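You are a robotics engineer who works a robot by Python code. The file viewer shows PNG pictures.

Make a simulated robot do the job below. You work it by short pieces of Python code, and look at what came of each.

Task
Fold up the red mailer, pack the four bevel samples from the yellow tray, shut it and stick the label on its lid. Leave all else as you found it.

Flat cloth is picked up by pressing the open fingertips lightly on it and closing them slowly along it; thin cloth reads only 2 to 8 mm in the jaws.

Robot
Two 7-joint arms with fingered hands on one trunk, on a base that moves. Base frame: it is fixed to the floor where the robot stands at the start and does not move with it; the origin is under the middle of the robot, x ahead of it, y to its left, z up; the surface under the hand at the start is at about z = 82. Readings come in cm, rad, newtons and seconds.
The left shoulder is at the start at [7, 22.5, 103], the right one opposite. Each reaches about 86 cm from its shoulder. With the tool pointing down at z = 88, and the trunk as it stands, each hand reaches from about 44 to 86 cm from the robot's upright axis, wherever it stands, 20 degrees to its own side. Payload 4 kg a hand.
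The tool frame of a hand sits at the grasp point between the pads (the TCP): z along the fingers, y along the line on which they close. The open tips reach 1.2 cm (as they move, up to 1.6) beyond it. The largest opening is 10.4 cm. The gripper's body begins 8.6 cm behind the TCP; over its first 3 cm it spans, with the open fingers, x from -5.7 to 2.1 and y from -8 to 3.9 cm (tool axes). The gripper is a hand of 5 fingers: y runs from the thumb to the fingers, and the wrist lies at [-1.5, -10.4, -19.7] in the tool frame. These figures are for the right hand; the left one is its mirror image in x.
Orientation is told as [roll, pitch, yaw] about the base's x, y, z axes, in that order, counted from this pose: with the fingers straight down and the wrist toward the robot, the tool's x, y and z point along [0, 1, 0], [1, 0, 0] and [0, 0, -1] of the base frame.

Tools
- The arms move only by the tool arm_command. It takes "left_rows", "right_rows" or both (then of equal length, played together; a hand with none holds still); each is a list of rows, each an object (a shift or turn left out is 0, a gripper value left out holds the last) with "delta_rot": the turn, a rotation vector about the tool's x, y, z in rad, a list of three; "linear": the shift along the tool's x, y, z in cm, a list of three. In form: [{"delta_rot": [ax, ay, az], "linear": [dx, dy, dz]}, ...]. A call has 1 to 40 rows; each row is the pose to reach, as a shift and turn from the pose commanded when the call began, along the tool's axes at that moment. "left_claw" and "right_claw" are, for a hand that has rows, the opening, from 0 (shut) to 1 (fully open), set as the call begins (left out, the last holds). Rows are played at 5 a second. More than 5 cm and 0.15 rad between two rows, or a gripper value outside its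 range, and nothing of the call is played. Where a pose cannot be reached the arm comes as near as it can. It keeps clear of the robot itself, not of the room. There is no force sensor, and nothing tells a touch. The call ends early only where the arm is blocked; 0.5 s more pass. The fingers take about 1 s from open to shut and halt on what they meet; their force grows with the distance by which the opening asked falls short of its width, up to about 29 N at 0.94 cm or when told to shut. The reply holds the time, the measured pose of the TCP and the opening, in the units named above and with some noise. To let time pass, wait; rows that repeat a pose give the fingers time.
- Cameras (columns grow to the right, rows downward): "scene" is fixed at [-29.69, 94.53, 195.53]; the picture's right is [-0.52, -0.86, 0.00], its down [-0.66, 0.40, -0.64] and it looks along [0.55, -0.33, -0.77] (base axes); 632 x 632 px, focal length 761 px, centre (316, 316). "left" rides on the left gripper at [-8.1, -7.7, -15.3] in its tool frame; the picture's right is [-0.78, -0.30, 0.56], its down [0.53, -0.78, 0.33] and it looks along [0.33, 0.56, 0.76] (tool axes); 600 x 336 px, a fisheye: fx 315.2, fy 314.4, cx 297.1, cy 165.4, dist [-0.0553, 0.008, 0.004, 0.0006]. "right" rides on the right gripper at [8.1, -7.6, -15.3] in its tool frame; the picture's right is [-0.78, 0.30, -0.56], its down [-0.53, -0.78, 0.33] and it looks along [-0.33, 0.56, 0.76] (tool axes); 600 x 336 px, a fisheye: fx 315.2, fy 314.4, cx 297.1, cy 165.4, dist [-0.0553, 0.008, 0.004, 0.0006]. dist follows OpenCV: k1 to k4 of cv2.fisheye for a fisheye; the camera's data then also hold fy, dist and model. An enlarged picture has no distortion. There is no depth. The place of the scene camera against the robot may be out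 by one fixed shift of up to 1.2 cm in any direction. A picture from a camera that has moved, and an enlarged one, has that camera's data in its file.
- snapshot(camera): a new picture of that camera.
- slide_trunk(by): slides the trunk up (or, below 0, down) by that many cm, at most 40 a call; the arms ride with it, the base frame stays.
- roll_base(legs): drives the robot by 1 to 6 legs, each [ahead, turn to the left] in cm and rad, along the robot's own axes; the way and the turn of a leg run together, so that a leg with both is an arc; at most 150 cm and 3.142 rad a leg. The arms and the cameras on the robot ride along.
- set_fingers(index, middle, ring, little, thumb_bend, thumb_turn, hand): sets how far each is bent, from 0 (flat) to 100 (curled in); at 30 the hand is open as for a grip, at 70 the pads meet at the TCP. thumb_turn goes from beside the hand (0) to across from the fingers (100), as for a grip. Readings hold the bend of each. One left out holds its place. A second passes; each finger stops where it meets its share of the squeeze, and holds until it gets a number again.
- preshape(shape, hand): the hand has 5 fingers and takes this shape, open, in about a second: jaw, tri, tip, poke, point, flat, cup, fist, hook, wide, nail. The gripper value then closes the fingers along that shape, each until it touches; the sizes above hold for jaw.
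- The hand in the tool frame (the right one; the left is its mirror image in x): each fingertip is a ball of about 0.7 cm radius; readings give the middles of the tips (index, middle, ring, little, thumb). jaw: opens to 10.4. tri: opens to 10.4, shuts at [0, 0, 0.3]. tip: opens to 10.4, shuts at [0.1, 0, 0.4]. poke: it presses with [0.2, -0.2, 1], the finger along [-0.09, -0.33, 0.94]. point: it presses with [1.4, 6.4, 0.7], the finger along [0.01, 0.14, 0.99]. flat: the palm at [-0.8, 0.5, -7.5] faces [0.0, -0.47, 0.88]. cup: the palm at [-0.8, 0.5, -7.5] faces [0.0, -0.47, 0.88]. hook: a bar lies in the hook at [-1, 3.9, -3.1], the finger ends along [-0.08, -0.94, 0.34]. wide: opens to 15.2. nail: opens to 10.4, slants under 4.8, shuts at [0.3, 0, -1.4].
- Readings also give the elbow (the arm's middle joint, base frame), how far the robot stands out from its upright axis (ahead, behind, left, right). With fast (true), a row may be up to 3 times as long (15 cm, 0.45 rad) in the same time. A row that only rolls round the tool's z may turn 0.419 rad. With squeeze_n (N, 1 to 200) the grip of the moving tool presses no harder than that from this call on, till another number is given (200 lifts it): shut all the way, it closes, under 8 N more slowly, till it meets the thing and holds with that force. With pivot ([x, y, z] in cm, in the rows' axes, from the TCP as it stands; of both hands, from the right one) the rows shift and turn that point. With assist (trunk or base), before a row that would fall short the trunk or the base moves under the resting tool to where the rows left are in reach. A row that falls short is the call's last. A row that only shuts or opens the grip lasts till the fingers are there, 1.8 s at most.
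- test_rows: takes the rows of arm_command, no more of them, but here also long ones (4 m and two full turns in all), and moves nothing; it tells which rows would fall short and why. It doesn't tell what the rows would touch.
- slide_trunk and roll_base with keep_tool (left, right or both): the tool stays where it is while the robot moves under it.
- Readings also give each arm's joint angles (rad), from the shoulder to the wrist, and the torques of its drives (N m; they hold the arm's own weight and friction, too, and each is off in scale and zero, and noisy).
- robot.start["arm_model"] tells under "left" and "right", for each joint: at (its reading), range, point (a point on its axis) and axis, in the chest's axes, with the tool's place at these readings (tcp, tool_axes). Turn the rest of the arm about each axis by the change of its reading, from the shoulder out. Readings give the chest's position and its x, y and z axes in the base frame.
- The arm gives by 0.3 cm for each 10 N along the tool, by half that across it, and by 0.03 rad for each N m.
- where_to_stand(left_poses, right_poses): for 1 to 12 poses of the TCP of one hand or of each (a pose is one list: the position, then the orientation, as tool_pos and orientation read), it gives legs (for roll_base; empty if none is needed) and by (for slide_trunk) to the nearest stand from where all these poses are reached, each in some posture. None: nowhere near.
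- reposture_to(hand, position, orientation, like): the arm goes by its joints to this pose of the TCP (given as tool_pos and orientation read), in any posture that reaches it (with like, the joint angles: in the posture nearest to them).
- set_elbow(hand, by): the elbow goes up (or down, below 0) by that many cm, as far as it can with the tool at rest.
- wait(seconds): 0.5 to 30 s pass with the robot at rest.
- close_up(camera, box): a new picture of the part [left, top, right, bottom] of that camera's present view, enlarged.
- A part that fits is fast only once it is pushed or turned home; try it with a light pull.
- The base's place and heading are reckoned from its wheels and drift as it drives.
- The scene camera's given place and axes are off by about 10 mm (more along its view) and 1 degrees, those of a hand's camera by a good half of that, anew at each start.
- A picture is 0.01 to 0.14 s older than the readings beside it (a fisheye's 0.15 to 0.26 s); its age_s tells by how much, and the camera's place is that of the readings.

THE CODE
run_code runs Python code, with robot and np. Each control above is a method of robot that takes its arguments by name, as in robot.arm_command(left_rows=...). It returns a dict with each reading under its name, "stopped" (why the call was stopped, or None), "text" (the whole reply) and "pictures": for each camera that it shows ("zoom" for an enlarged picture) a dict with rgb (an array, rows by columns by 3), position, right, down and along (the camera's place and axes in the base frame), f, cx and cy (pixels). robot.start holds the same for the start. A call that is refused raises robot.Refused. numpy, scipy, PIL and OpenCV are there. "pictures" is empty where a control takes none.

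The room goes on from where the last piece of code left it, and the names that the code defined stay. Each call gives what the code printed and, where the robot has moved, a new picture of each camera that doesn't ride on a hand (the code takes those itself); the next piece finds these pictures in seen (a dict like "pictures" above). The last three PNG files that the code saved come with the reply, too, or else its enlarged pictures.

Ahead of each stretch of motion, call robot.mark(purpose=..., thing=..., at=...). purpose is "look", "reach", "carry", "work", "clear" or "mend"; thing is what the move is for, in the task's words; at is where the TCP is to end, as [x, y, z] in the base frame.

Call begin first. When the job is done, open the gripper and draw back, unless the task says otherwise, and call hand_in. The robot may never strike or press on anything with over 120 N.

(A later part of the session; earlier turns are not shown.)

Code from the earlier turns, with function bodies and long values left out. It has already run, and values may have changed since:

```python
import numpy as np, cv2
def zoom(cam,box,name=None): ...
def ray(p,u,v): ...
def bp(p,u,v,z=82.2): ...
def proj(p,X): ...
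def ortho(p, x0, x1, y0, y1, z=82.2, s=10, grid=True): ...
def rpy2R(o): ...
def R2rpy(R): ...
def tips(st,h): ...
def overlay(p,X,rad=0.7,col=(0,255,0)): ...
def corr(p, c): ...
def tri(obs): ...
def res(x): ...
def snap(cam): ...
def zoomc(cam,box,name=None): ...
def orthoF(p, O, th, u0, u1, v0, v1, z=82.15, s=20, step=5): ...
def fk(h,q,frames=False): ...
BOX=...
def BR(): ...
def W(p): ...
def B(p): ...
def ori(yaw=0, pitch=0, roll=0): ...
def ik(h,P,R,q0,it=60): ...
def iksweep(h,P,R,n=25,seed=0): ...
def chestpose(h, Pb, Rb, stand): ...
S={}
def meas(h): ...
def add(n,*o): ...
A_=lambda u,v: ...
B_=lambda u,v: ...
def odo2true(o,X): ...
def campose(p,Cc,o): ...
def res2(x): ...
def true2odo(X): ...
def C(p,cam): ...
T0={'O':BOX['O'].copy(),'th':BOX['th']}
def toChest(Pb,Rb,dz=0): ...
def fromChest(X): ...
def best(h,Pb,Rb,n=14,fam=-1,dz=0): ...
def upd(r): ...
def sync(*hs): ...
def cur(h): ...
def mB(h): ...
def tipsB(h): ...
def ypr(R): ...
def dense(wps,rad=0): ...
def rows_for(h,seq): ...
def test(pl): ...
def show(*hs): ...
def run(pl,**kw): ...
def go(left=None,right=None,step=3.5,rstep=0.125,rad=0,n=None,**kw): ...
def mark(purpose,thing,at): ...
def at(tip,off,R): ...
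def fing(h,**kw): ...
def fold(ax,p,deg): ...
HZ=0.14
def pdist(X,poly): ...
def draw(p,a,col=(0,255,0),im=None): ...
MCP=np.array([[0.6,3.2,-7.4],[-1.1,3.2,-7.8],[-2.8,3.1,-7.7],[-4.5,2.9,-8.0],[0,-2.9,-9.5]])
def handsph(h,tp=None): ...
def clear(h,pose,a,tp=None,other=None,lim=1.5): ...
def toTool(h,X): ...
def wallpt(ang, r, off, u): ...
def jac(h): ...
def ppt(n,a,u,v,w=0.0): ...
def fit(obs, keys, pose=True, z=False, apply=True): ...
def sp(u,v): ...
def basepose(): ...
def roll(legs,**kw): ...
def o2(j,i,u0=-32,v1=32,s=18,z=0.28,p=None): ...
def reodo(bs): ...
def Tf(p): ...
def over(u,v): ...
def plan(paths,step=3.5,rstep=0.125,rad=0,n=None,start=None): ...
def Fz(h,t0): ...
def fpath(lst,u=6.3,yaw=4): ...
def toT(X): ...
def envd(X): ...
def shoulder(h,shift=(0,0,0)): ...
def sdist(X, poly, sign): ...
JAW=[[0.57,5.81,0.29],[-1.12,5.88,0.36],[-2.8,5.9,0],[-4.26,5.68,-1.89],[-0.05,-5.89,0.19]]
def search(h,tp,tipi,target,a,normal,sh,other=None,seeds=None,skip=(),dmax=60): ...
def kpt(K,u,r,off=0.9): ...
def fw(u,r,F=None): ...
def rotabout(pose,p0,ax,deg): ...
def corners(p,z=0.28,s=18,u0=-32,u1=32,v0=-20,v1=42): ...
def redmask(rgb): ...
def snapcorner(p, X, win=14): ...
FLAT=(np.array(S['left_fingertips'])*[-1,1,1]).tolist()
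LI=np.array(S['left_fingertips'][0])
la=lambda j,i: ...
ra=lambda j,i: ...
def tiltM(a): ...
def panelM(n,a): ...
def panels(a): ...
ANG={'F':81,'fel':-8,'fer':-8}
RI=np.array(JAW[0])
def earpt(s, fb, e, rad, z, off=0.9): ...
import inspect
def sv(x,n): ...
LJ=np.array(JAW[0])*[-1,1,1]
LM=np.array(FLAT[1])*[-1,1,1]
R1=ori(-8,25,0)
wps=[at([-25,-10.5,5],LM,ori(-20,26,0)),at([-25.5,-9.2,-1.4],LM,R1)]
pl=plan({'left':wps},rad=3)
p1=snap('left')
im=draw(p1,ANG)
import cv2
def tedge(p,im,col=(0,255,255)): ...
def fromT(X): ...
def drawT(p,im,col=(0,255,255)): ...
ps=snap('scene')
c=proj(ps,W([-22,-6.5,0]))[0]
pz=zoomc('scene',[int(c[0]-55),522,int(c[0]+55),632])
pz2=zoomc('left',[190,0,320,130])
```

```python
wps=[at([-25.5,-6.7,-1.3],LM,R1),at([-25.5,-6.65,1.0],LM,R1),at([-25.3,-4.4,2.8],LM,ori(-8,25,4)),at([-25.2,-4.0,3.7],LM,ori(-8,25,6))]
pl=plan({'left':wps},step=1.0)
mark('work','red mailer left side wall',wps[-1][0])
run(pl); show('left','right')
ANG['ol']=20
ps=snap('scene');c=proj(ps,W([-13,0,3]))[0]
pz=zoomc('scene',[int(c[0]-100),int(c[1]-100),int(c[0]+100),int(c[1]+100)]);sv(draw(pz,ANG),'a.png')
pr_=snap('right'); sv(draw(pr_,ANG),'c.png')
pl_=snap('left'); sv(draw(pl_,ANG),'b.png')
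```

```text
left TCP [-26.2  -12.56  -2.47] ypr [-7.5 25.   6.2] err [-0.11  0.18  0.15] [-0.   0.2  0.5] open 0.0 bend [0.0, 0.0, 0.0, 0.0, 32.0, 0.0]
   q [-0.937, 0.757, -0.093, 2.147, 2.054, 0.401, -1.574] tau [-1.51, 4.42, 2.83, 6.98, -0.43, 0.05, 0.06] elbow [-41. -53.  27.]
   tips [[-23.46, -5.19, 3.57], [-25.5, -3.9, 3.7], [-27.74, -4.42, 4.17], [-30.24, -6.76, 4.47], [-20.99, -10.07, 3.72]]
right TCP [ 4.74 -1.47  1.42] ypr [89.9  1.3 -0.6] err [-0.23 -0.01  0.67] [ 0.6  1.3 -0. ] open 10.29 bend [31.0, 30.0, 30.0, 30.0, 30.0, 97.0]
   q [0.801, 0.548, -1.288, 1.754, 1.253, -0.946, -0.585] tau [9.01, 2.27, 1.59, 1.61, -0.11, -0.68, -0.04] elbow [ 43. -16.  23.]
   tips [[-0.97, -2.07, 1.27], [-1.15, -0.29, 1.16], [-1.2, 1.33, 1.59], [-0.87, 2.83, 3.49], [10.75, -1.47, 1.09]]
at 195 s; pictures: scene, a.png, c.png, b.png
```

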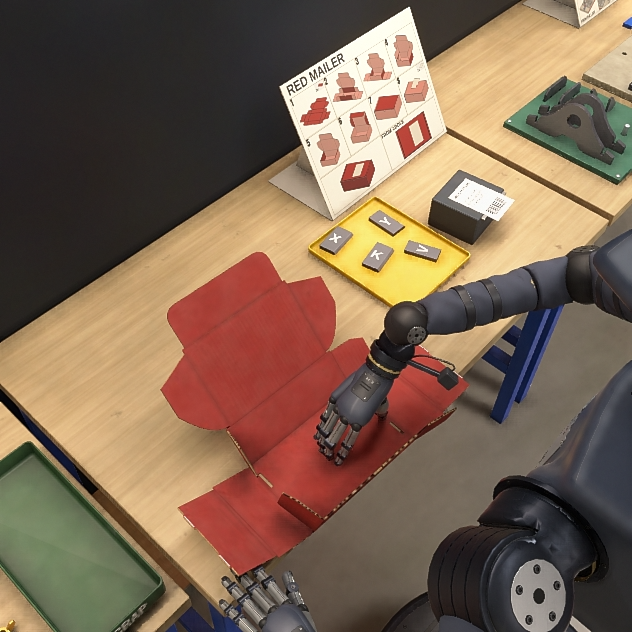

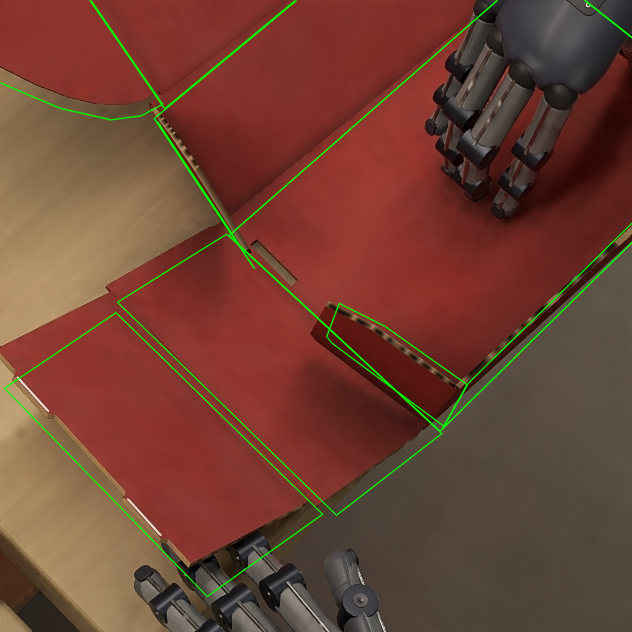

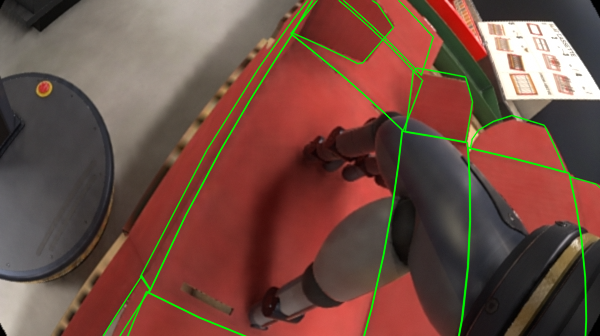

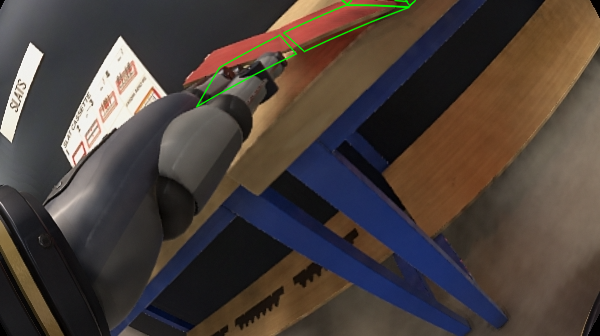

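```python
pa=zoomc('scene',[170,450,330,610]);sv(pa['rgb'],'a.png')
pb=zoomc('scene',[340,320,480,460]);sv(draw(pb,ANG),'b.png')
pc=zoomc('right',[120,200,260,336]);sv(draw(pc,ANG),'c.png')
```

```text
at 195 s; pictures: a.png, b.png, c.png
```

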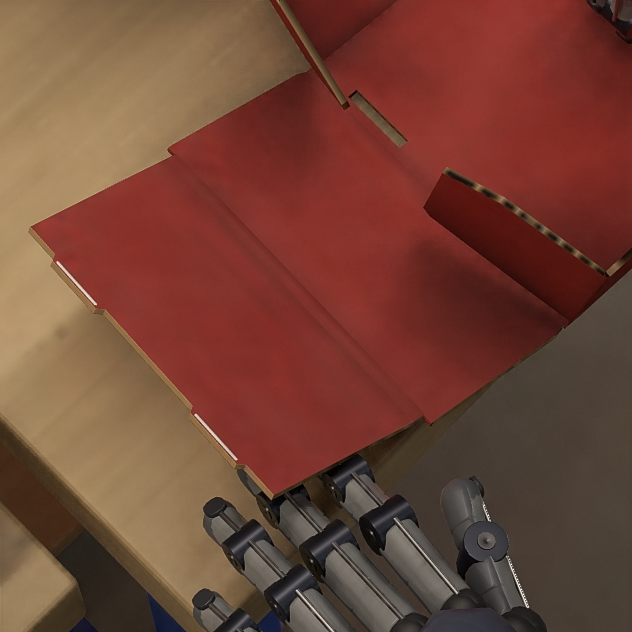

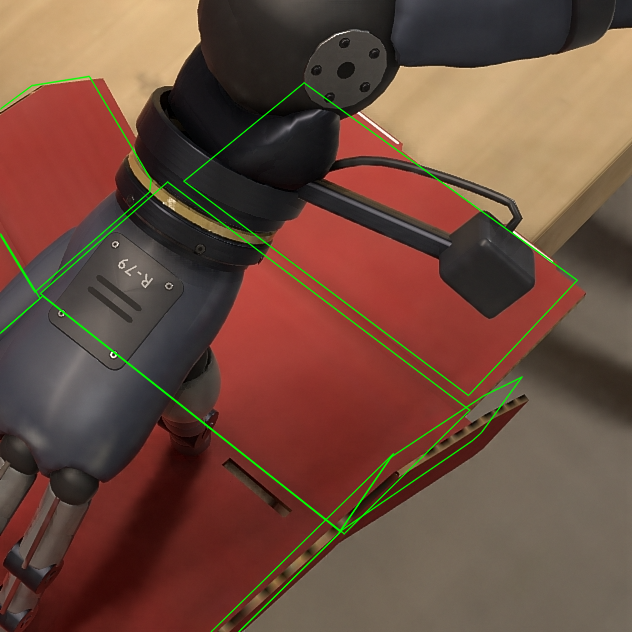

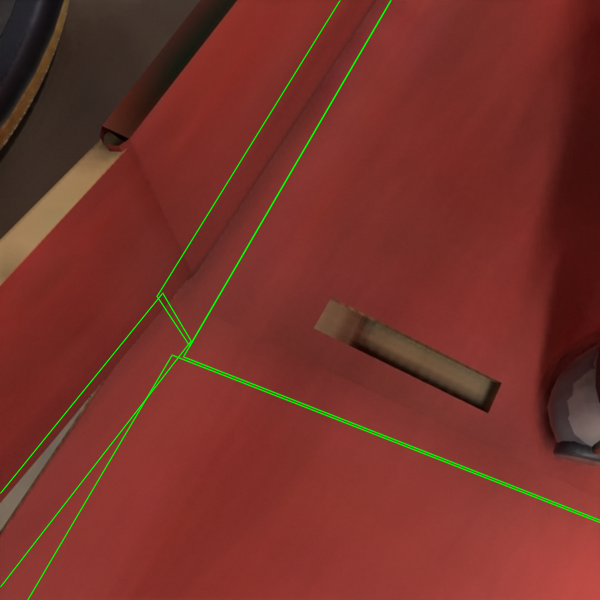

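```python
obs=[(pa,'ol',-19.75,7.8,0.14,169,149),(pa,'ol',-19.75,-7.8,0.14,431,423),(pa,'il',-27.65,7.1,0.14,31,227),(pa,'il',-27.65,-7.1,0.14,273,495),
(pa,'base',-11.25,5.6,0.14,357,90),(pa,'base',-11.25,2.4,0.14,408,141),
(pb,'ir',27.65,-7.1,0.14,584,293),(pb,'base',11.25,-2.4,0.14,222,464),(pb,'base',11.7,-2.4,0.14,230,458),(pb,'base',11.7,-5.6,0.14,292,509)]
old=dict(O=BOX['O'].copy(),th=BOX['th'])
fit(obs,['ol','il','rol'],apply=True)
show('left','right')
for u in(-27,-20,-12,12,20,27): print(u,Tf([u,-7.8,0]).round(2), 'overhang',round(-13.38+0.017*Tf([u,-7.8,0])[0]-Tf([u,-7.8,0])[1],2))
sv(draw(pa,ANG),'a.png')
```

```text
shift [-0.135  0.286  0.   ] turn -2.07 {'ol': 19.2, 'il': 10.6, 'rol': 0.1} res [0.01 0.04 0.01 0.01 0.05 0.06 0.08 0.05 0.08 0.05]
left TCP [-25.6  -13.78  -2.47] ypr [-5.5 25.   6.2] err [-0.12  0.18  0.15] [-0.   0.2  0.5] open 0.0 bend [0.0, 0.0, 0.0, 0.0, 32.0, 0.0]
   q [-0.937, 0.757, -0.093, 2.147, 2.054, 0.401, -1.574] tau [-1.51, 4.42, 2.83, 6.98, -0.43, 0.05, 0.06] elbow [-39. -55.  27.]
   tips [[-23.12, -6.31, 3.57], [-25.21, -5.1, 3.7], [-27.43, -5.71, 4.17], [-29.84, -8.13, 4.47], [-20.47, -11.1, 3.72]]
right TCP [ 4.92 -1.59  1.42] ypr [92.   1.3 -0.6] err [-0.23 -0.02  0.67] [ 0.5  1.3 -0. ] open 10.29 bend [31.0, 30.0, 30.0, 30.0, 30.0, 97.0]
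   q [0.801, 0.548, -1.288, 1.754, 1.253, -0.946, -0.585] tau [9.01, 2.27, 1.59, 1.61, -0.11, -0.68, -0.04] elbow [ 43. -14.  23.]
   tips [[-0.76, -2.39, 1.27], [-1.0, -0.62, 1.16], [-1.11, 1.0, 1.59], [-0.84, 2.52, 3.49], [10.93, -1.37, 1.09]]
-27 [-25.87 -14.67   0.  ] overhang 0.85
-20 [-18.87 -14.93   0.  ] overhang 1.23
-12 [-10.88 -15.24   0.  ] overhang 1.67
12 [ 13.1  -16.15   0.  ] overhang 2.99
20 [ 21.1  -16.46   0.  ] overhang 3.43
27 [ 28.09 -16.72   0.  ] overhang 3.82
at 195 s; pictures: a.png
```

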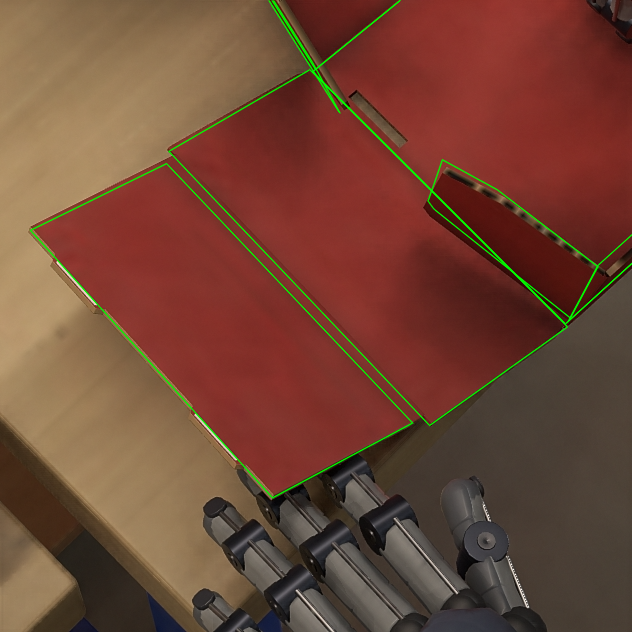

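```python
print(cur('left')[0], mB('left')[0])
wps=[at([-23.3,-5.8,7.2],LI,ori(-25,28,8))]
pl=plan({'left':wps},step=1.0)
mark('work','red mailer left side wall',wps[-1][0])
run(pl); show('left','right')
ANG['ol']=35;ANG['il']=3
pa=zoomc('scene',[170,450,330,610]);sv(draw(pa,ANG),'a.png')
```

```text
[-25.483 -13.962  -2.616] [-25.598 -13.785  -2.47 ]
left TCP [-28.37 -11.54   1.04] ypr [-24.6  27.9   8.4] err [-0.14  0.09  0.21] [0.1 0.4 0.4] open 9.62 bend [0.0, 1.0, 0.0, 0.0, 32.0, 0.0]
   q [-0.925, 0.602, 0.305, 2.077, 1.854, -0.304, -1.492] tau [-1.86, 4.82, 4.45, 6.17, 0.65, 0.18, 0.14] elbow [-36. -57.  25.]
   tips [[-23.34, -5.81, 7.73], [-25.03, -3.85, 7.29], [-27.31, -3.75, 8.17], [-30.39, -5.25, 8.42], [-22.56, -11.11, 7.19]]
right TCP [ 4.95 -1.56  1.39] ypr [92.   1.1 -0.5] err [-0.2   0.    0.64] [ 0.4  1.2 -0. ] open 9.7 bend [31.0, 30.0, 30.0, 30.0, 34.0, 97.0]
   q [0.801, 0.548, -1.288, 1.754, 1.253, -0.948, -0.585] tau [10.06, 1.75, 1.78, 1.89, -0.11, -0.75, 0.09] elbow [ 43. -14.  23.]
   tips [[-0.73, -2.37, 1.23], [-1.0, -0.7, 1.2], [-1.08, 1.03, 1.54], [-0.82, 2.54, 3.44], [10.89, -1.31, 1.15]]
at 197 s; pictures: scene, a.png
```

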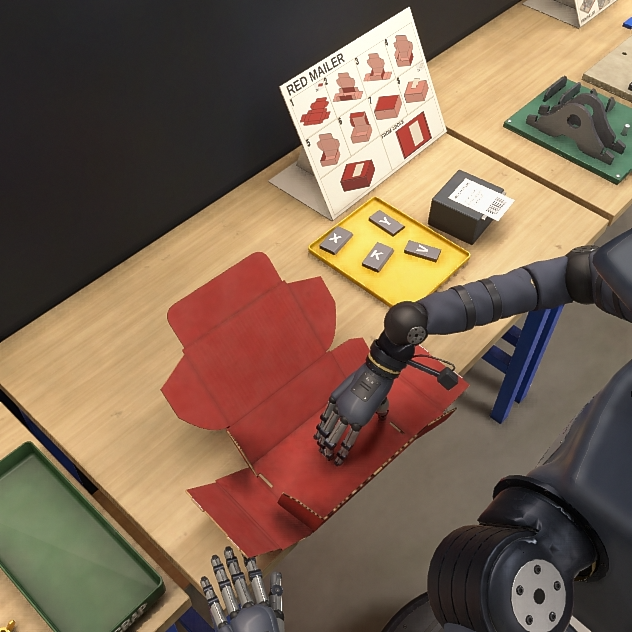

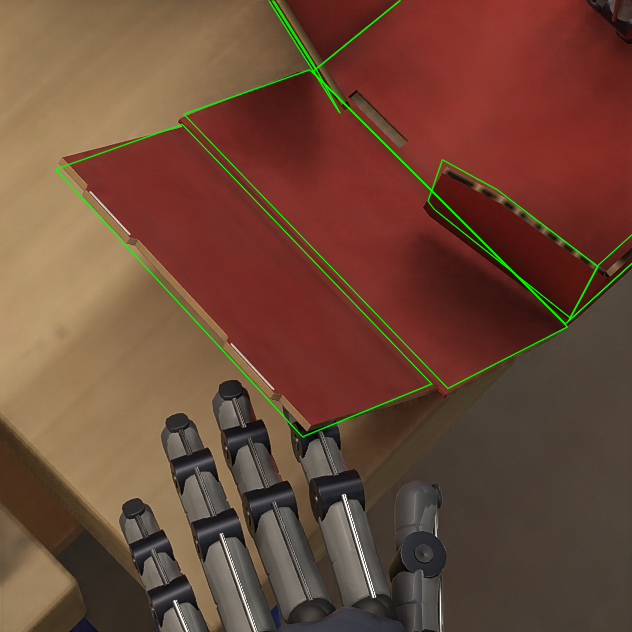

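```python
ANG['ol']=32;ANG['il']=12
def sidept(s,ol,r,off,v):  # point beside outer wall; off>0 = inside face
    a=np.radians(ol);return np.array([s*(12.03+r*np.cos(a)-off*np.sin(a)),v,HZ+r*np.sin(a)+off*np.cos(a)])
def innerpt(s,ol,il,r,off,v): # r from spine's middle; off>0 = outside face
    a=dict(ANG);k='l' if s<0 else 'r';a['o'+k]=ol;a['i'+k]=il;return ppt('i'+k,a,s*(20.0+r),v,-off)
print(innerpt(-1,32,12,6,0.9,-5.8))
Rr=ori(92,5,0)
c0=cur('right')
wR=[(np.array([3.5,-1.8,7.0]),ori(91,2,0)),at([-6,-2.6,11.3],RI,Rr),at([-15.2,-2.6,11.3],RI,Rr),at(sidept(-1,32,4.3,1.5,-2.6),RI,Rr)]
pl=plan({'right':wR},rad=2.5,step=3.0)
for p in pl['right']: print(p[0].round(1),clear('right',p,ANG,tp=JAW,other=(mB('left'),FLAT),lim=0.6))
print(test(pl)[:100])
```

```text
[-23.719  -5.8     7.92 ]
[ 4.9 -1.6  1.7] [('base', 'middleT', 0.3)]
[ 4.4 -1.7  3.6] []
[ 3.6 -1.8  6.2] []
[ 2.2 -1.8  8.4] []
[ 0.2 -1.8 10.3] []
[-2.3 -1.8 11.1] []
[-5.  -1.8 11.1] []
[-7.7 -1.8 11. ] []
[-9.3 -1.8  9.1] []
[-9.2 -1.8  6.4] []
[-9.1 -1.8  4.4] [('fel', 'middle', 0.2)]
[-9.1 -1.8  3.5] [('fel', 'index', -0.1), ('kel', 'littleT', 0.5), ('ol', 'middleT', 0.5)]
every row is in reach
right fingertips at the last pose, as now bent (base frame): [[17.4, 72.0, 85.
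at 199 s; pictures: scene
```

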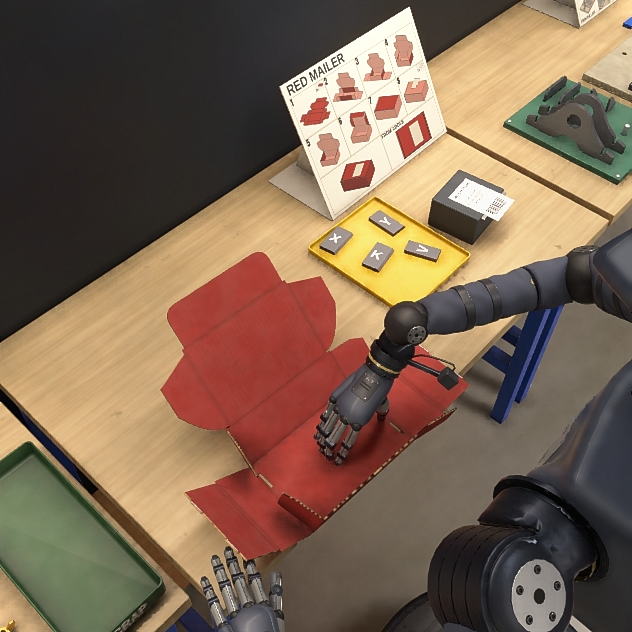

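```python
mark('reach','red mailer left side wall',wR[-1][0])
run(pl)
tR0=np.array(S['right_joint torques'])
Rr2=ori(92,4,0)
wR2=[at(sidept(-1,22,4.2,0.9,-2.6),RI,ori(92,5,0)),at(sidept(-1,10,4.0,0.5,-2.6),RI,Rr2)]
wL2=[at(innerpt(-1,22,32,5.6,0.85,-5.7),LI,ori(-25,28,8)),at(innerpt(-1,12,58,5.5,0.85,-5.5),LI,ori(-27,28,8))]
print([w[0].round(1) for w in wR2],innerpt(-1,22,32,5.6,0.85,-5.7),innerpt(-1,12,58,5.5,0.85,-5.5))
mark('work','red mailer left side wall',wL2[-1][0])
go(left=wL2,right=wR2,step=0.7)
show('left','right');print(Fz('right',tR0))
ANG['ol']=12;ANG['il']=58
pa=zoomc('scene',[170,450,330,610]);sv(draw(pa,ANG),'a.png')
pl_=snap('left'); sv(draw(pl_,ANG),'b.png')
```

```text
[array([-9.8, -1.8,  2.3]), array([-10.1,  -1.8,   1.2])] [-23.398  -5.7     7.21 ] [-22.533  -5.5     6.766]
left TCP [-27.82 -11.05   0.5 ] ypr [-26.6  27.9   8.3] err [-0.16  0.09  0.1 ] [0.1 0.3 0.4] open 9.62 bend [1.0, 1.0, 0.0, 0.0, 32.0, 0.0]
   q [-0.885, 0.604, 0.286, 2.047, 1.862, -0.344, -1.515] tau [-0.59, 5.24, 4.17, 7.92, 0.85, 0.18, 0.22] elbow [-36. -56.  25.]
   tips [[-22.58, -5.42, 6.74], [-24.27, -3.53, 6.79], [-26.49, -3.3, 7.63], [-29.62, -4.69, 7.88], [-22.01, -10.83, 6.66]]
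right TCP [-10.04  -1.88   1.82] ypr [91.9  4.2 -0.2] err [ 0.05 -0.05  0.61] [ 0.2  0.2 -0.1] open 9.3 bend [32.0, 30.0, 32.0, 30.0, 38.0, 98.0]
   q [0.843, 0.155, -1.347, 1.484, 1.133, -0.911, -0.447] tau [10.05, -2.56, 2.09, 2.74, 0.29, 0.4, 0.12] elbow [ 31. -11.  22.]
   tips [[-15.57, -2.68, 1.85], [-16.04, -0.96, 1.8], [-15.8, 0.65, 2.1], [-15.69, 2.25, 4.14], [-4.51, -1.6, 1.36]]
6.6
at 205 s; pictures: scene, a.png, b.png
```

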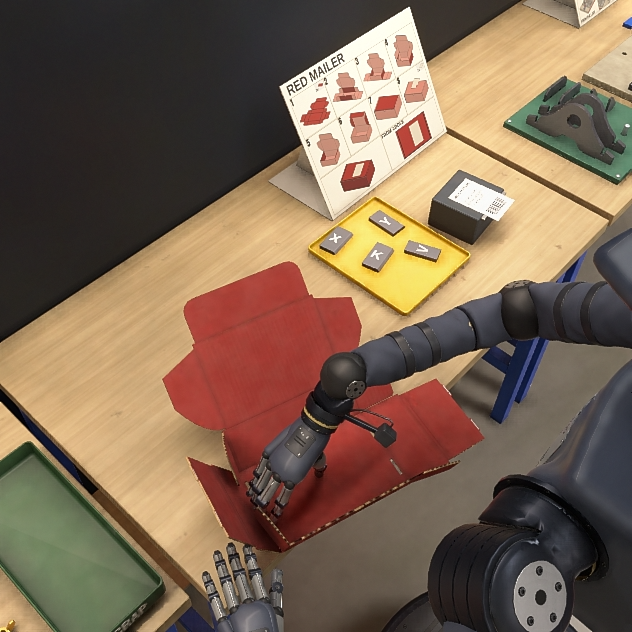

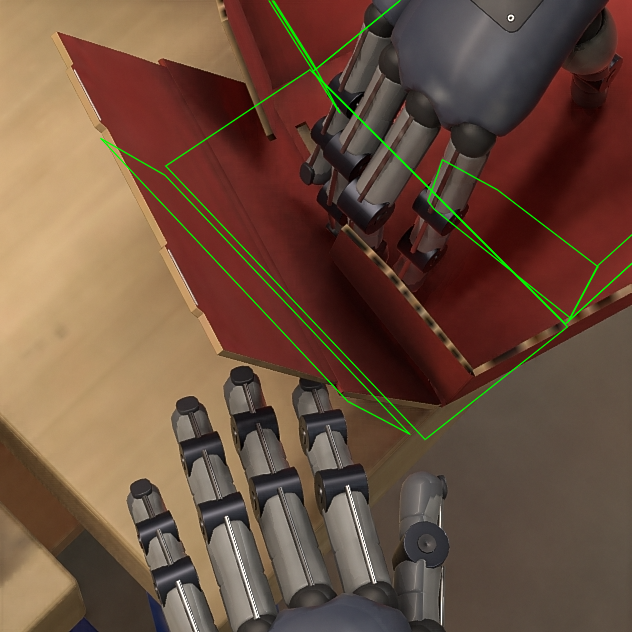

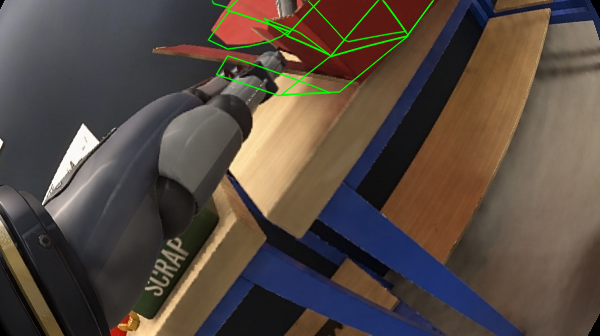

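```python
pa=zoomc('scene',[160,400,340,580]);sv(pa['rgb'],'a.png')
pb=zoomc('scene',[330,350,500,520]);sv(pb['rgb'],'b.png')
pc=snap('right');sv(pc['rgb'],'c.png')
```

```text
at 208 s; pictures: a.png, b.png, c.png
```

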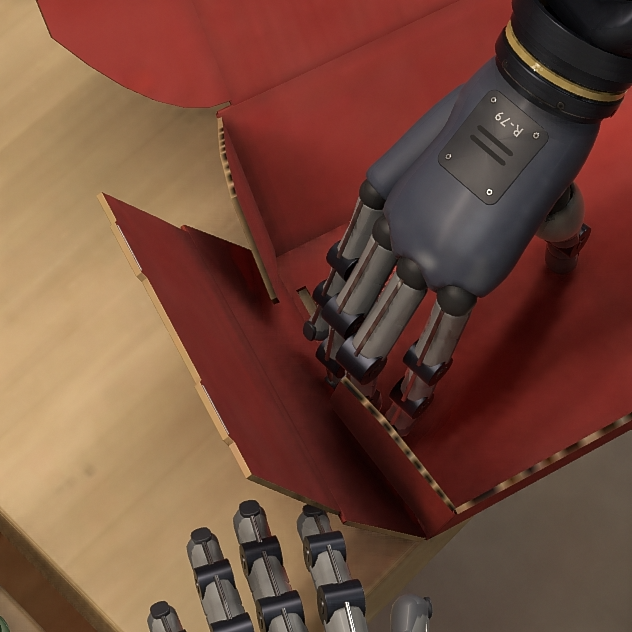

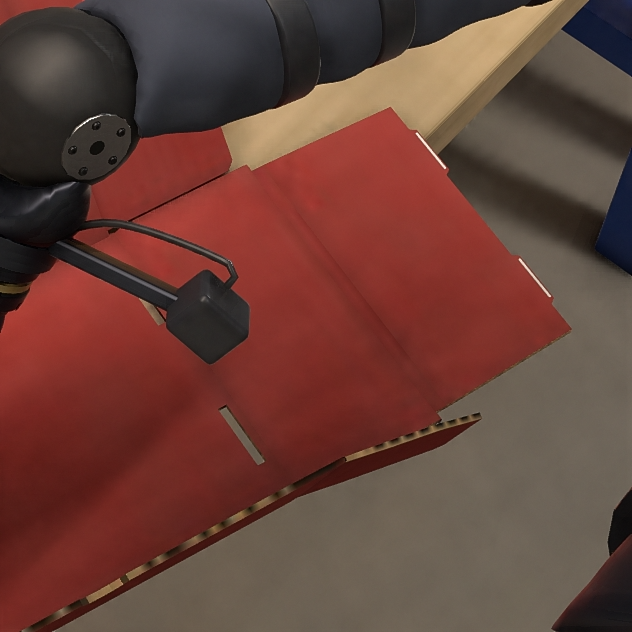

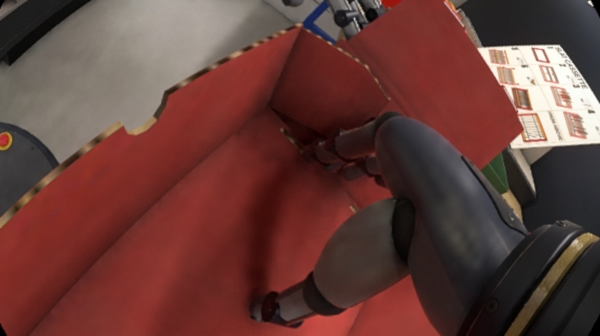

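```python
ANG['ol']=55;ANG['il']=10
obs=[(pa,'ol',-19.75,7.8,0.14,186,226),(pa,'ol',-19.75,-7.8,0.14,344,519),(pa,'il',-27.65,7.1,0.14,104,193),(pa,'il',-27.65,-7.1,0.14,252,475),
(pa,'base',-11.25,5.6,0.14,305,286),
(pb,'ir',27.65,-7.1,0.14,571,328),(pb,'ir',27.65,7.1,0.14,391,107),(pb,'or',19.75,7.8,0.14,248,165),(pb,'base',11.25,-2.4,0.14,218,408),(pb,'base',11.7,-2.4,0.14,227,405),(pb,'base',11.7,-5.6,0.14,265,461),
(pa,'F',-11.85,-15.2,0,455,510),(pb,'fer',19.05,-13.45,0,479,415),(pa,'K',-11.85,15.2,0.14,222,112),(pa,'kel',-19.05,8.35,0,275,302),(pa,'fel',-19.05,-13.45,0,343,378)]
fit(obs,['ol','il','rol','F','fer','K','kel','fel','ir'],apply=True)
show('left','right')
for u in(-20,-12,0,12,20,27): print(u,Tf([u,-7.8,0]).round(2), 'overhang',round(-13.38+0.017*Tf([u,-7.8,0])[0]-Tf([u,-7.8,0])[1],2))
print(Tf([0,0,0]),np.degrees(BOX['th']-T0['th']))
sv(draw(pa,ANG),'a.png');sv(draw(pb,ANG),'b.png');sv(draw(pc,ANG),'c.png')
```

```text
shift [-3.724 -3.215  0.   ] turn -13.76 {'ol': 58.9, 'il': 4.8, 'rol': 0.9, 'F': 72.8, 'fer': -7.6, 'K': 46.5, 'kel': 74.1, 'fel': 78.1, 'ir': 3.3} res [0.14 0.06 0.13 0.08 0.05 0.06 0.01 0.09 0.04 0.04 0.1  0.04 0.13 0.2  0.02 0.02]
left TCP [-20.67 -14.14   0.5 ] ypr [-12.9  27.9   8.3] err [-0.18  0.05  0.1 ] [0.  0.3 0.4] open 9.62 bend [1.0, 1.0, 0.0, 0.0, 32.0, 0.0]
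   q [-0.885, 0.604, 0.286, 2.047, 1.862, -0.344, -1.515] tau [-0.59, 5.24, 4.17, 7.92, 0.85, 0.18, 0.22] elbow [-18. -60.  25.]
   tips [[-16.92, -7.42, 6.74], [-19.01, -5.99, 6.79], [-21.22, -6.29, 7.63], [-23.93, -8.38, 7.88], [-15.08, -12.54, 6.66]]
right TCP [-5.58 -1.    1.82] ypr [105.7   4.2  -0.2] err [ 0.06 -0.04  0.61] [ 0.1  0.2 -0.1] open 9.3 bend [32.0, 30.0, 32.0, 30.0, 38.0, 98.0]
   q [0.843, 0.155, -1.347, 1.484, 1.133, -0.911, -0.447] tau [10.05, -2.56, 2.09, 2.74, 0.29, 0.4, 0.12] elbow [36. -0. 22.]
   tips [[-10.76, -3.1, 1.85], [-11.63, -1.53, 1.8], [-11.78, 0.09, 2.1], [-12.05, 1.67, 4.14], [-0.27, 0.59, 1.36]]
-20 [-24.43 -11.98   0.  ] overhang -1.82
-12 [-16.74 -14.17   0.  ] overhang 0.51
0 [ -5.2  -17.47   0.  ] overhang 4.0
12 [  6.34 -20.76   0.  ] overhang 7.49
20 [ 14.03 -22.96   0.  ] overhang 9.82
27 [ 20.77 -24.88   0.  ] overhang 11.86
[-3.054 -9.969  0.   ] -15.937609810007851
at 208 s; pictures: a.png, b.png, c.png
```

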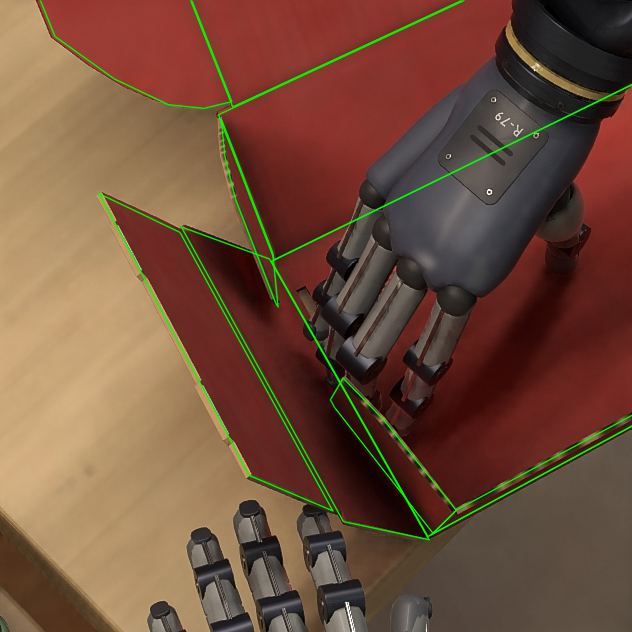

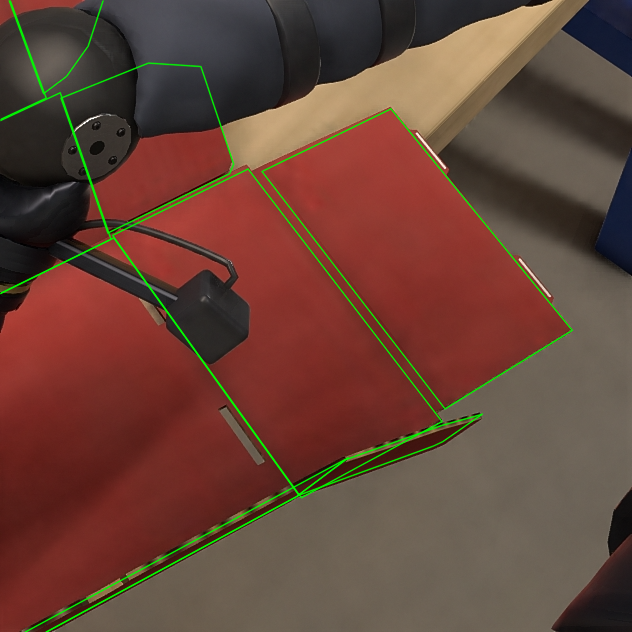

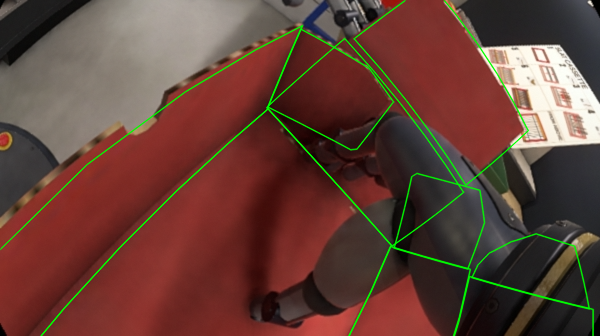

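```python
wL=[at([-20.5,-7.0,6.3],LI,ori(-18,27,8)),at(innerpt(-1,27,4,5.8,0.9,-5.7),LI,ori(-22,26,8))]
print(innerpt(-1,27,4,5.8,0.9,-5.7))
mark('mend','red mailer left side wall',wL[-1][0])
go(left=wL,step=1.8)
ANG['ol']=27;ANG['il']=4
pa=zoomc('scene',[160,400,340,580]);sv(draw(pa,ANG),'a.png')
wR=[(np.array([-5.2,-1.2,7]),ori(102,4,0)),at([-10.8,-2.8,11.6],RI,ori(96,4,0))]
mark('mend','red mailer left side wall',wR[-1][0])
go(right=wR,step=2.5)
show('left','right')
pb=zoomc('scene',[160,380,380,600]);sv(draw(pb,ANG),'b.png')
pc=snap('right');sv(draw(pc,ANG),'c.png')
```

```text
[-24.471  -5.7     6.353]
left TCP [-29.35 -12.     0.33] ypr [-21.6  26.3   8.2] err [-0.21 -0.    0.09] [0.3 0.1 0.4] open 9.62 bend [0.0, 1.0, 0.0, 0.0, 32.0, 0.0]
   q [-0.677, 0.726, 0.386, 1.756, 2.016, -0.693, -1.609] tau [0.2, 7.87, 5.27, 4.8, 0.8, 0.1, 0.1] elbow [-22. -55.  23.]
   tips [[-24.59, -5.76, 6.51], [-26.45, -4.01, 6.39], [-28.67, -3.96, 7.23], [-31.66, -5.63, 7.55], [-23.53, -11.07, 6.42]]
right TCP [-5.04 -1.7  11.39] ypr [95.9  4.1 -0.3] err [ 0.03 -0.07 -0.09] [ 0.3  0.1 -0.1] open 9.58 bend [31.0, 30.0, 30.0, 30.0, 35.0, 97.0]
   q [0.937, 0.195, -1.281, 1.768, 0.979, -1.089, -0.012] tau [14.61, -2.27, 6.26, 3.93, 0.15, 0.73, 0.0] elbow [37.  2. 24.]
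   tips [[-10.59, -2.91, 11.38], [-11.09, -1.2, 11.36], [-11.24, 0.36, 11.87], [-10.97, 2.02, 13.71], [0.77, -1.14, 10.88]]
at 213 s; pictures: scene, a.png, b.png, c.png
```

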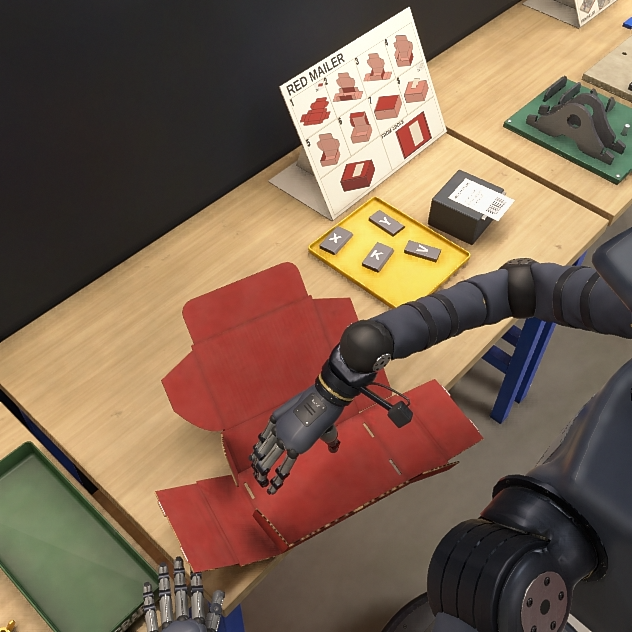

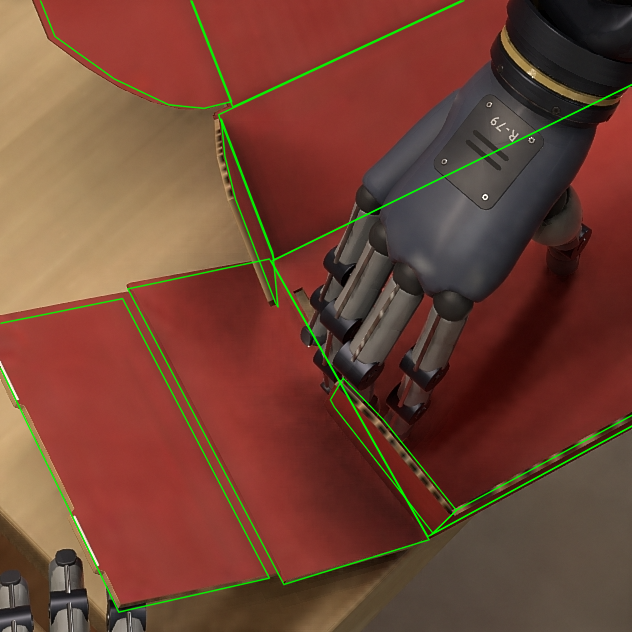

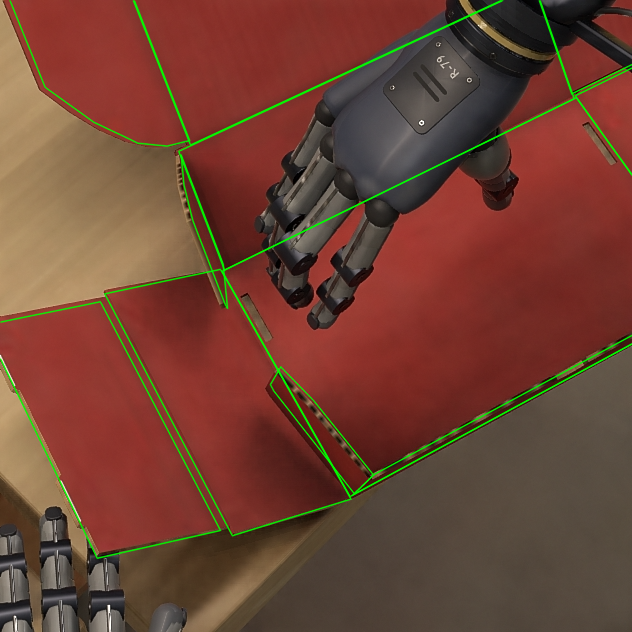

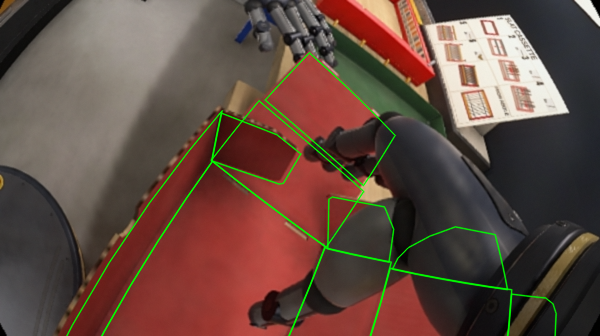

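```python
ANG['fel']=73;ANG['kel']=71
Rr=ori(94,3,0)
wR=[at([-16.3,-2.4,11.0],RI,Rr),at(sidept(-1,27,4.7,1.3,-2.4),RI,Rr)]
pl=plan({'right':wR},rad=2.0,step=2.5)
for p in pl['right']: print(p[0].round(1),clear('right',p,ANG,tp=JAW,other=(mB('left'),FLAT),lim=0.5))
mark('reach','red mailer left side wall',wR[-1][0])
run(pl)
tR0=np.array(S['right_joint torques'])
pb=zoomc('scene',[140,420,320,600]);sv(draw(pb,ANG),'b.png')
show('right')
```

```text
[-5.9 -1.6 11.4] []
[-7.7 -1.5 11.2] []
[-9.9 -1.4 10.6] []
[-10.3  -1.4   8.4] []
[-10.1  -1.4   6. ] []
[-9.9 -1.4  4.2] [('fel', 'index', 0.1)]
[-9.9 -1.4  3.4] [('fel', 'index', -0.3), ('ol', 'middleT', 0.1)]
right TCP [-9.8  -1.52  3.77] ypr [94.1  2.9  0.2] err [ 0.06 -0.1   0.35] [-0.2 -0.1  0.1] open 9.58 bend [31.0, 30.0, 30.0, 30.0, 35.0, 97.0]
   q [0.859, 0.04, -1.349, 1.464, 0.902, -0.948, -0.089] tau [13.47, -3.55, 5.81, 4.4, 0.05, 0.76, -0.01] elbow [32. -1. 22.]
   tips [[-15.39, -2.56, 3.79], [-15.83, -0.83, 3.6], [-15.94, 0.73, 4.1], [-15.65, 2.4, 5.94], [-3.97, -1.15, 3.39]]
at 215 s; pictures: scene, b.png
```

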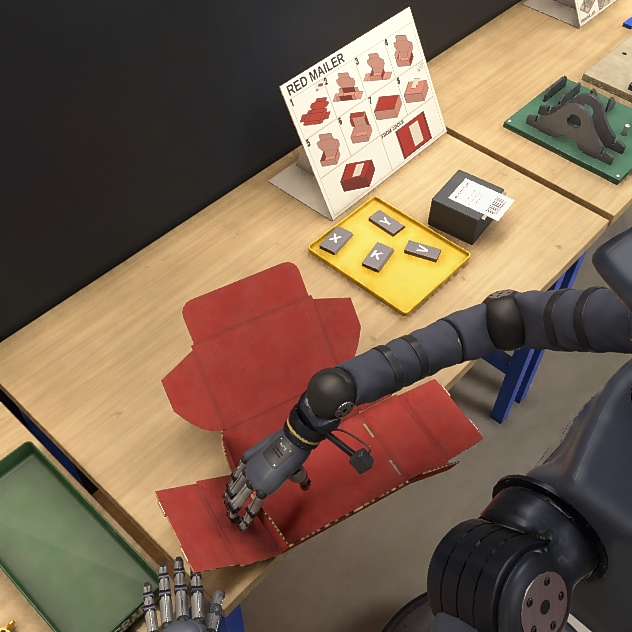

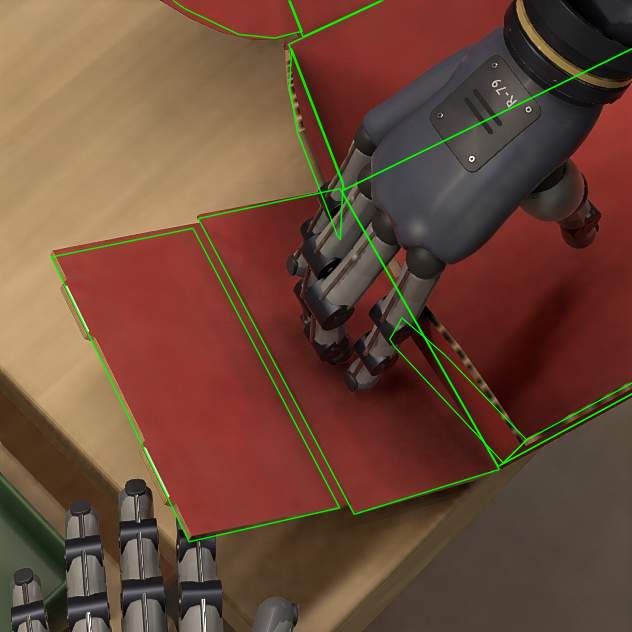

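```python
wR2=[at([-15.4,-2.4,1.9],RI,ori(94,2,0)),at([-15.4,-2.4,0.45],RI,ori(94,1,0))]
wL2=[at(innerpt(-1,15,36,5.9,0.9,-5.7),LI,ori(-24,26,8)),at(innerpt(-1,3,70,6.0,0.9,-5.6),LI,ori(-26,26,8))]
print(innerpt(-1,15,36,5.9,0.9,-5.7),innerpt(-1,3,70,6.0,0.9,-5.6))
mark('work','red mailer left side wall',wL2[-1][0])
go(left=wL2,right=wR2,step=0.55)
show('left','right');print(Fz('right',tR0))
ANG['ol']=3;ANG['il']=70
pa=zoomc('scene',[140,420,320,600]);sv(draw(pa,ANG),'a.png')
pl_=zoomc('left',[130,0,330,150]); sv(pl_['rgb'],'b.png')
```

```text
[-24.056  -5.7     6.62 ] [-22.568  -5.6     6.463]
left TCP [-27.99 -11.69   0.32] ypr [-25.5  26.1   8. ] err [-0.32 -0.14 -0.03] [ 0.  -0.   0.5] open 0.0 bend [0.0, 1.0, 0.0, 0.0, 32.0, 0.0]
   q [-0.663, 0.757, 0.347, 1.759, 2.03, -0.714, -1.627] tau [0.53, 8.17, 5.67, 6.09, 1.07, -0.15, 0.12] elbow [-23. -55.  23.]
   tips [[-22.78, -5.75, 6.59], [-24.57, -3.88, 6.34], [-26.78, -3.68, 7.18], [-29.88, -5.14, 7.51], [-22.13, -11.12, 6.41]]
right TCP [-9.96 -1.7   1.43] ypr [94.3  2.1 -0.4] err [-0.32 -0.28  0.79] [0.3 1.1 0.3] open 9.64 bend [31.0, 29.0, 30.0, 30.0, 35.0, 97.0]
   q [0.836, 0.026, -1.37, 1.412, 0.885, -0.915, -0.115] tau [9.37, -0.04, 1.71, 0.52, -0.33, -0.77, -0.13] elbow [32. -1. 21.]
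   tips [[-15.54, -2.76, 1.37], [-16.05, -1.01, 1.27], [-16.11, 0.52, 1.71], [-15.85, 2.17, 3.57], [-4.02, -1.23, 1.12]]
12.6
at 219 s; pictures: scene, a.png, b.png
```

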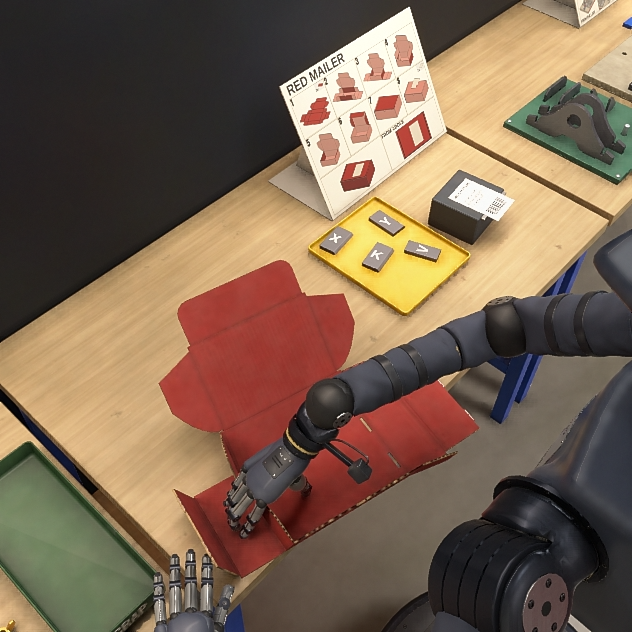

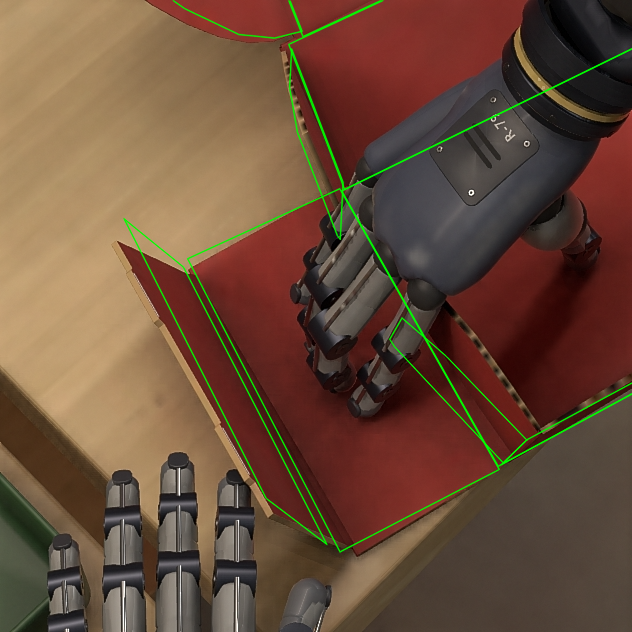

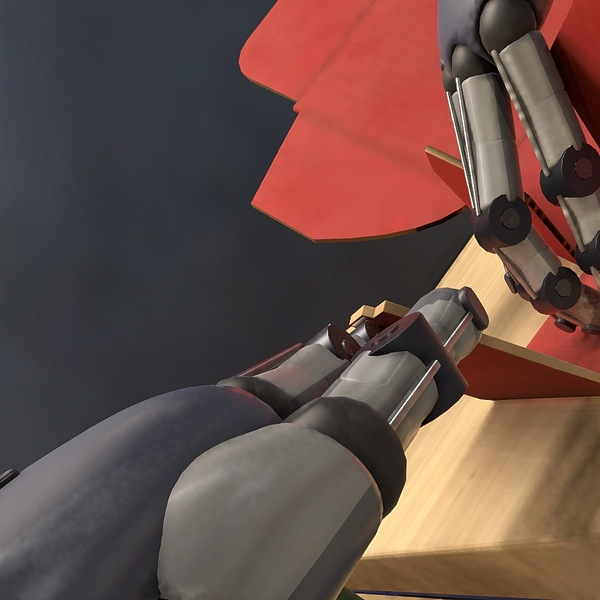

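```python
pb=zoomc('scene',[330,350,500,520])
ANG['ol']=0
obs=[(pa,'ol',-19.75,-7.8,0.14,357,554),(pa,'il',-27.65,7.1,0.14,117,241),(pa,'il',-27.65,-7.1,0.14,272,512),(pa,'ol',-19.75,7.8,0.14,188,271),
(pa,'F',-11.85,-15.2,0,539,429),(pa,'K',-11.85,15.2,0.14,283,43)]
sv(draw(pb,ANG),'b.png')
fit(obs,['il','F','K'],apply=True)
sv(draw(pb,ANG),'b.png');sv(draw(pa,ANG),'a.png')
show('left','right')
```

```text
shift [0.278 0.494 0.   ] turn 2.48 {'il': 67.6, 'F': 73.7, 'K': 43.7} res [0.04 0.03 0.06 0.16 0.03 0.16]
left TCP [-28.74 -10.96   0.32] ypr [-27.9  26.1   8. ] err [-0.33 -0.12 -0.03] [ 0.  -0.   0.5] open 0.0 bend [0.0, 1.0, 0.0, 0.0, 32.0, 0.0]
   q [-0.663, 0.757, 0.347, 1.759, 2.03, -0.714, -1.627] tau [0.53, 8.17, 5.67, 6.09, 1.07, -0.15, 0.12] elbow [-26. -54.  23.]
   tips [[-23.29, -5.25, 6.59], [-25.0, -3.31, 6.34], [-27.2, -3.01, 7.18], [-30.35, -4.34, 7.51], [-22.87, -10.65, 6.41]]
right TCP [-10.31  -1.76   1.43] ypr [91.8  2.1 -0.4] err [-0.33 -0.26  0.79] [0.4 1.1 0.3] open 9.64 bend [31.0, 29.0, 30.0, 30.0, 35.0, 97.0]
   q [0.836, 0.026, -1.37, 1.412, 0.885, -0.915, -0.115] tau [9.37, -0.04, 1.71, 0.52, -0.33, -0.77, -0.13] elbow [32. -3. 21.]
   tips [[-15.93, -2.58, 1.37], [-16.36, -0.81, 1.27], [-16.35, 0.73, 1.71], [-16.02, 2.37, 3.57], [-4.35, -1.54, 1.12]]
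at 221 s; pictures: b.png, a.png
```

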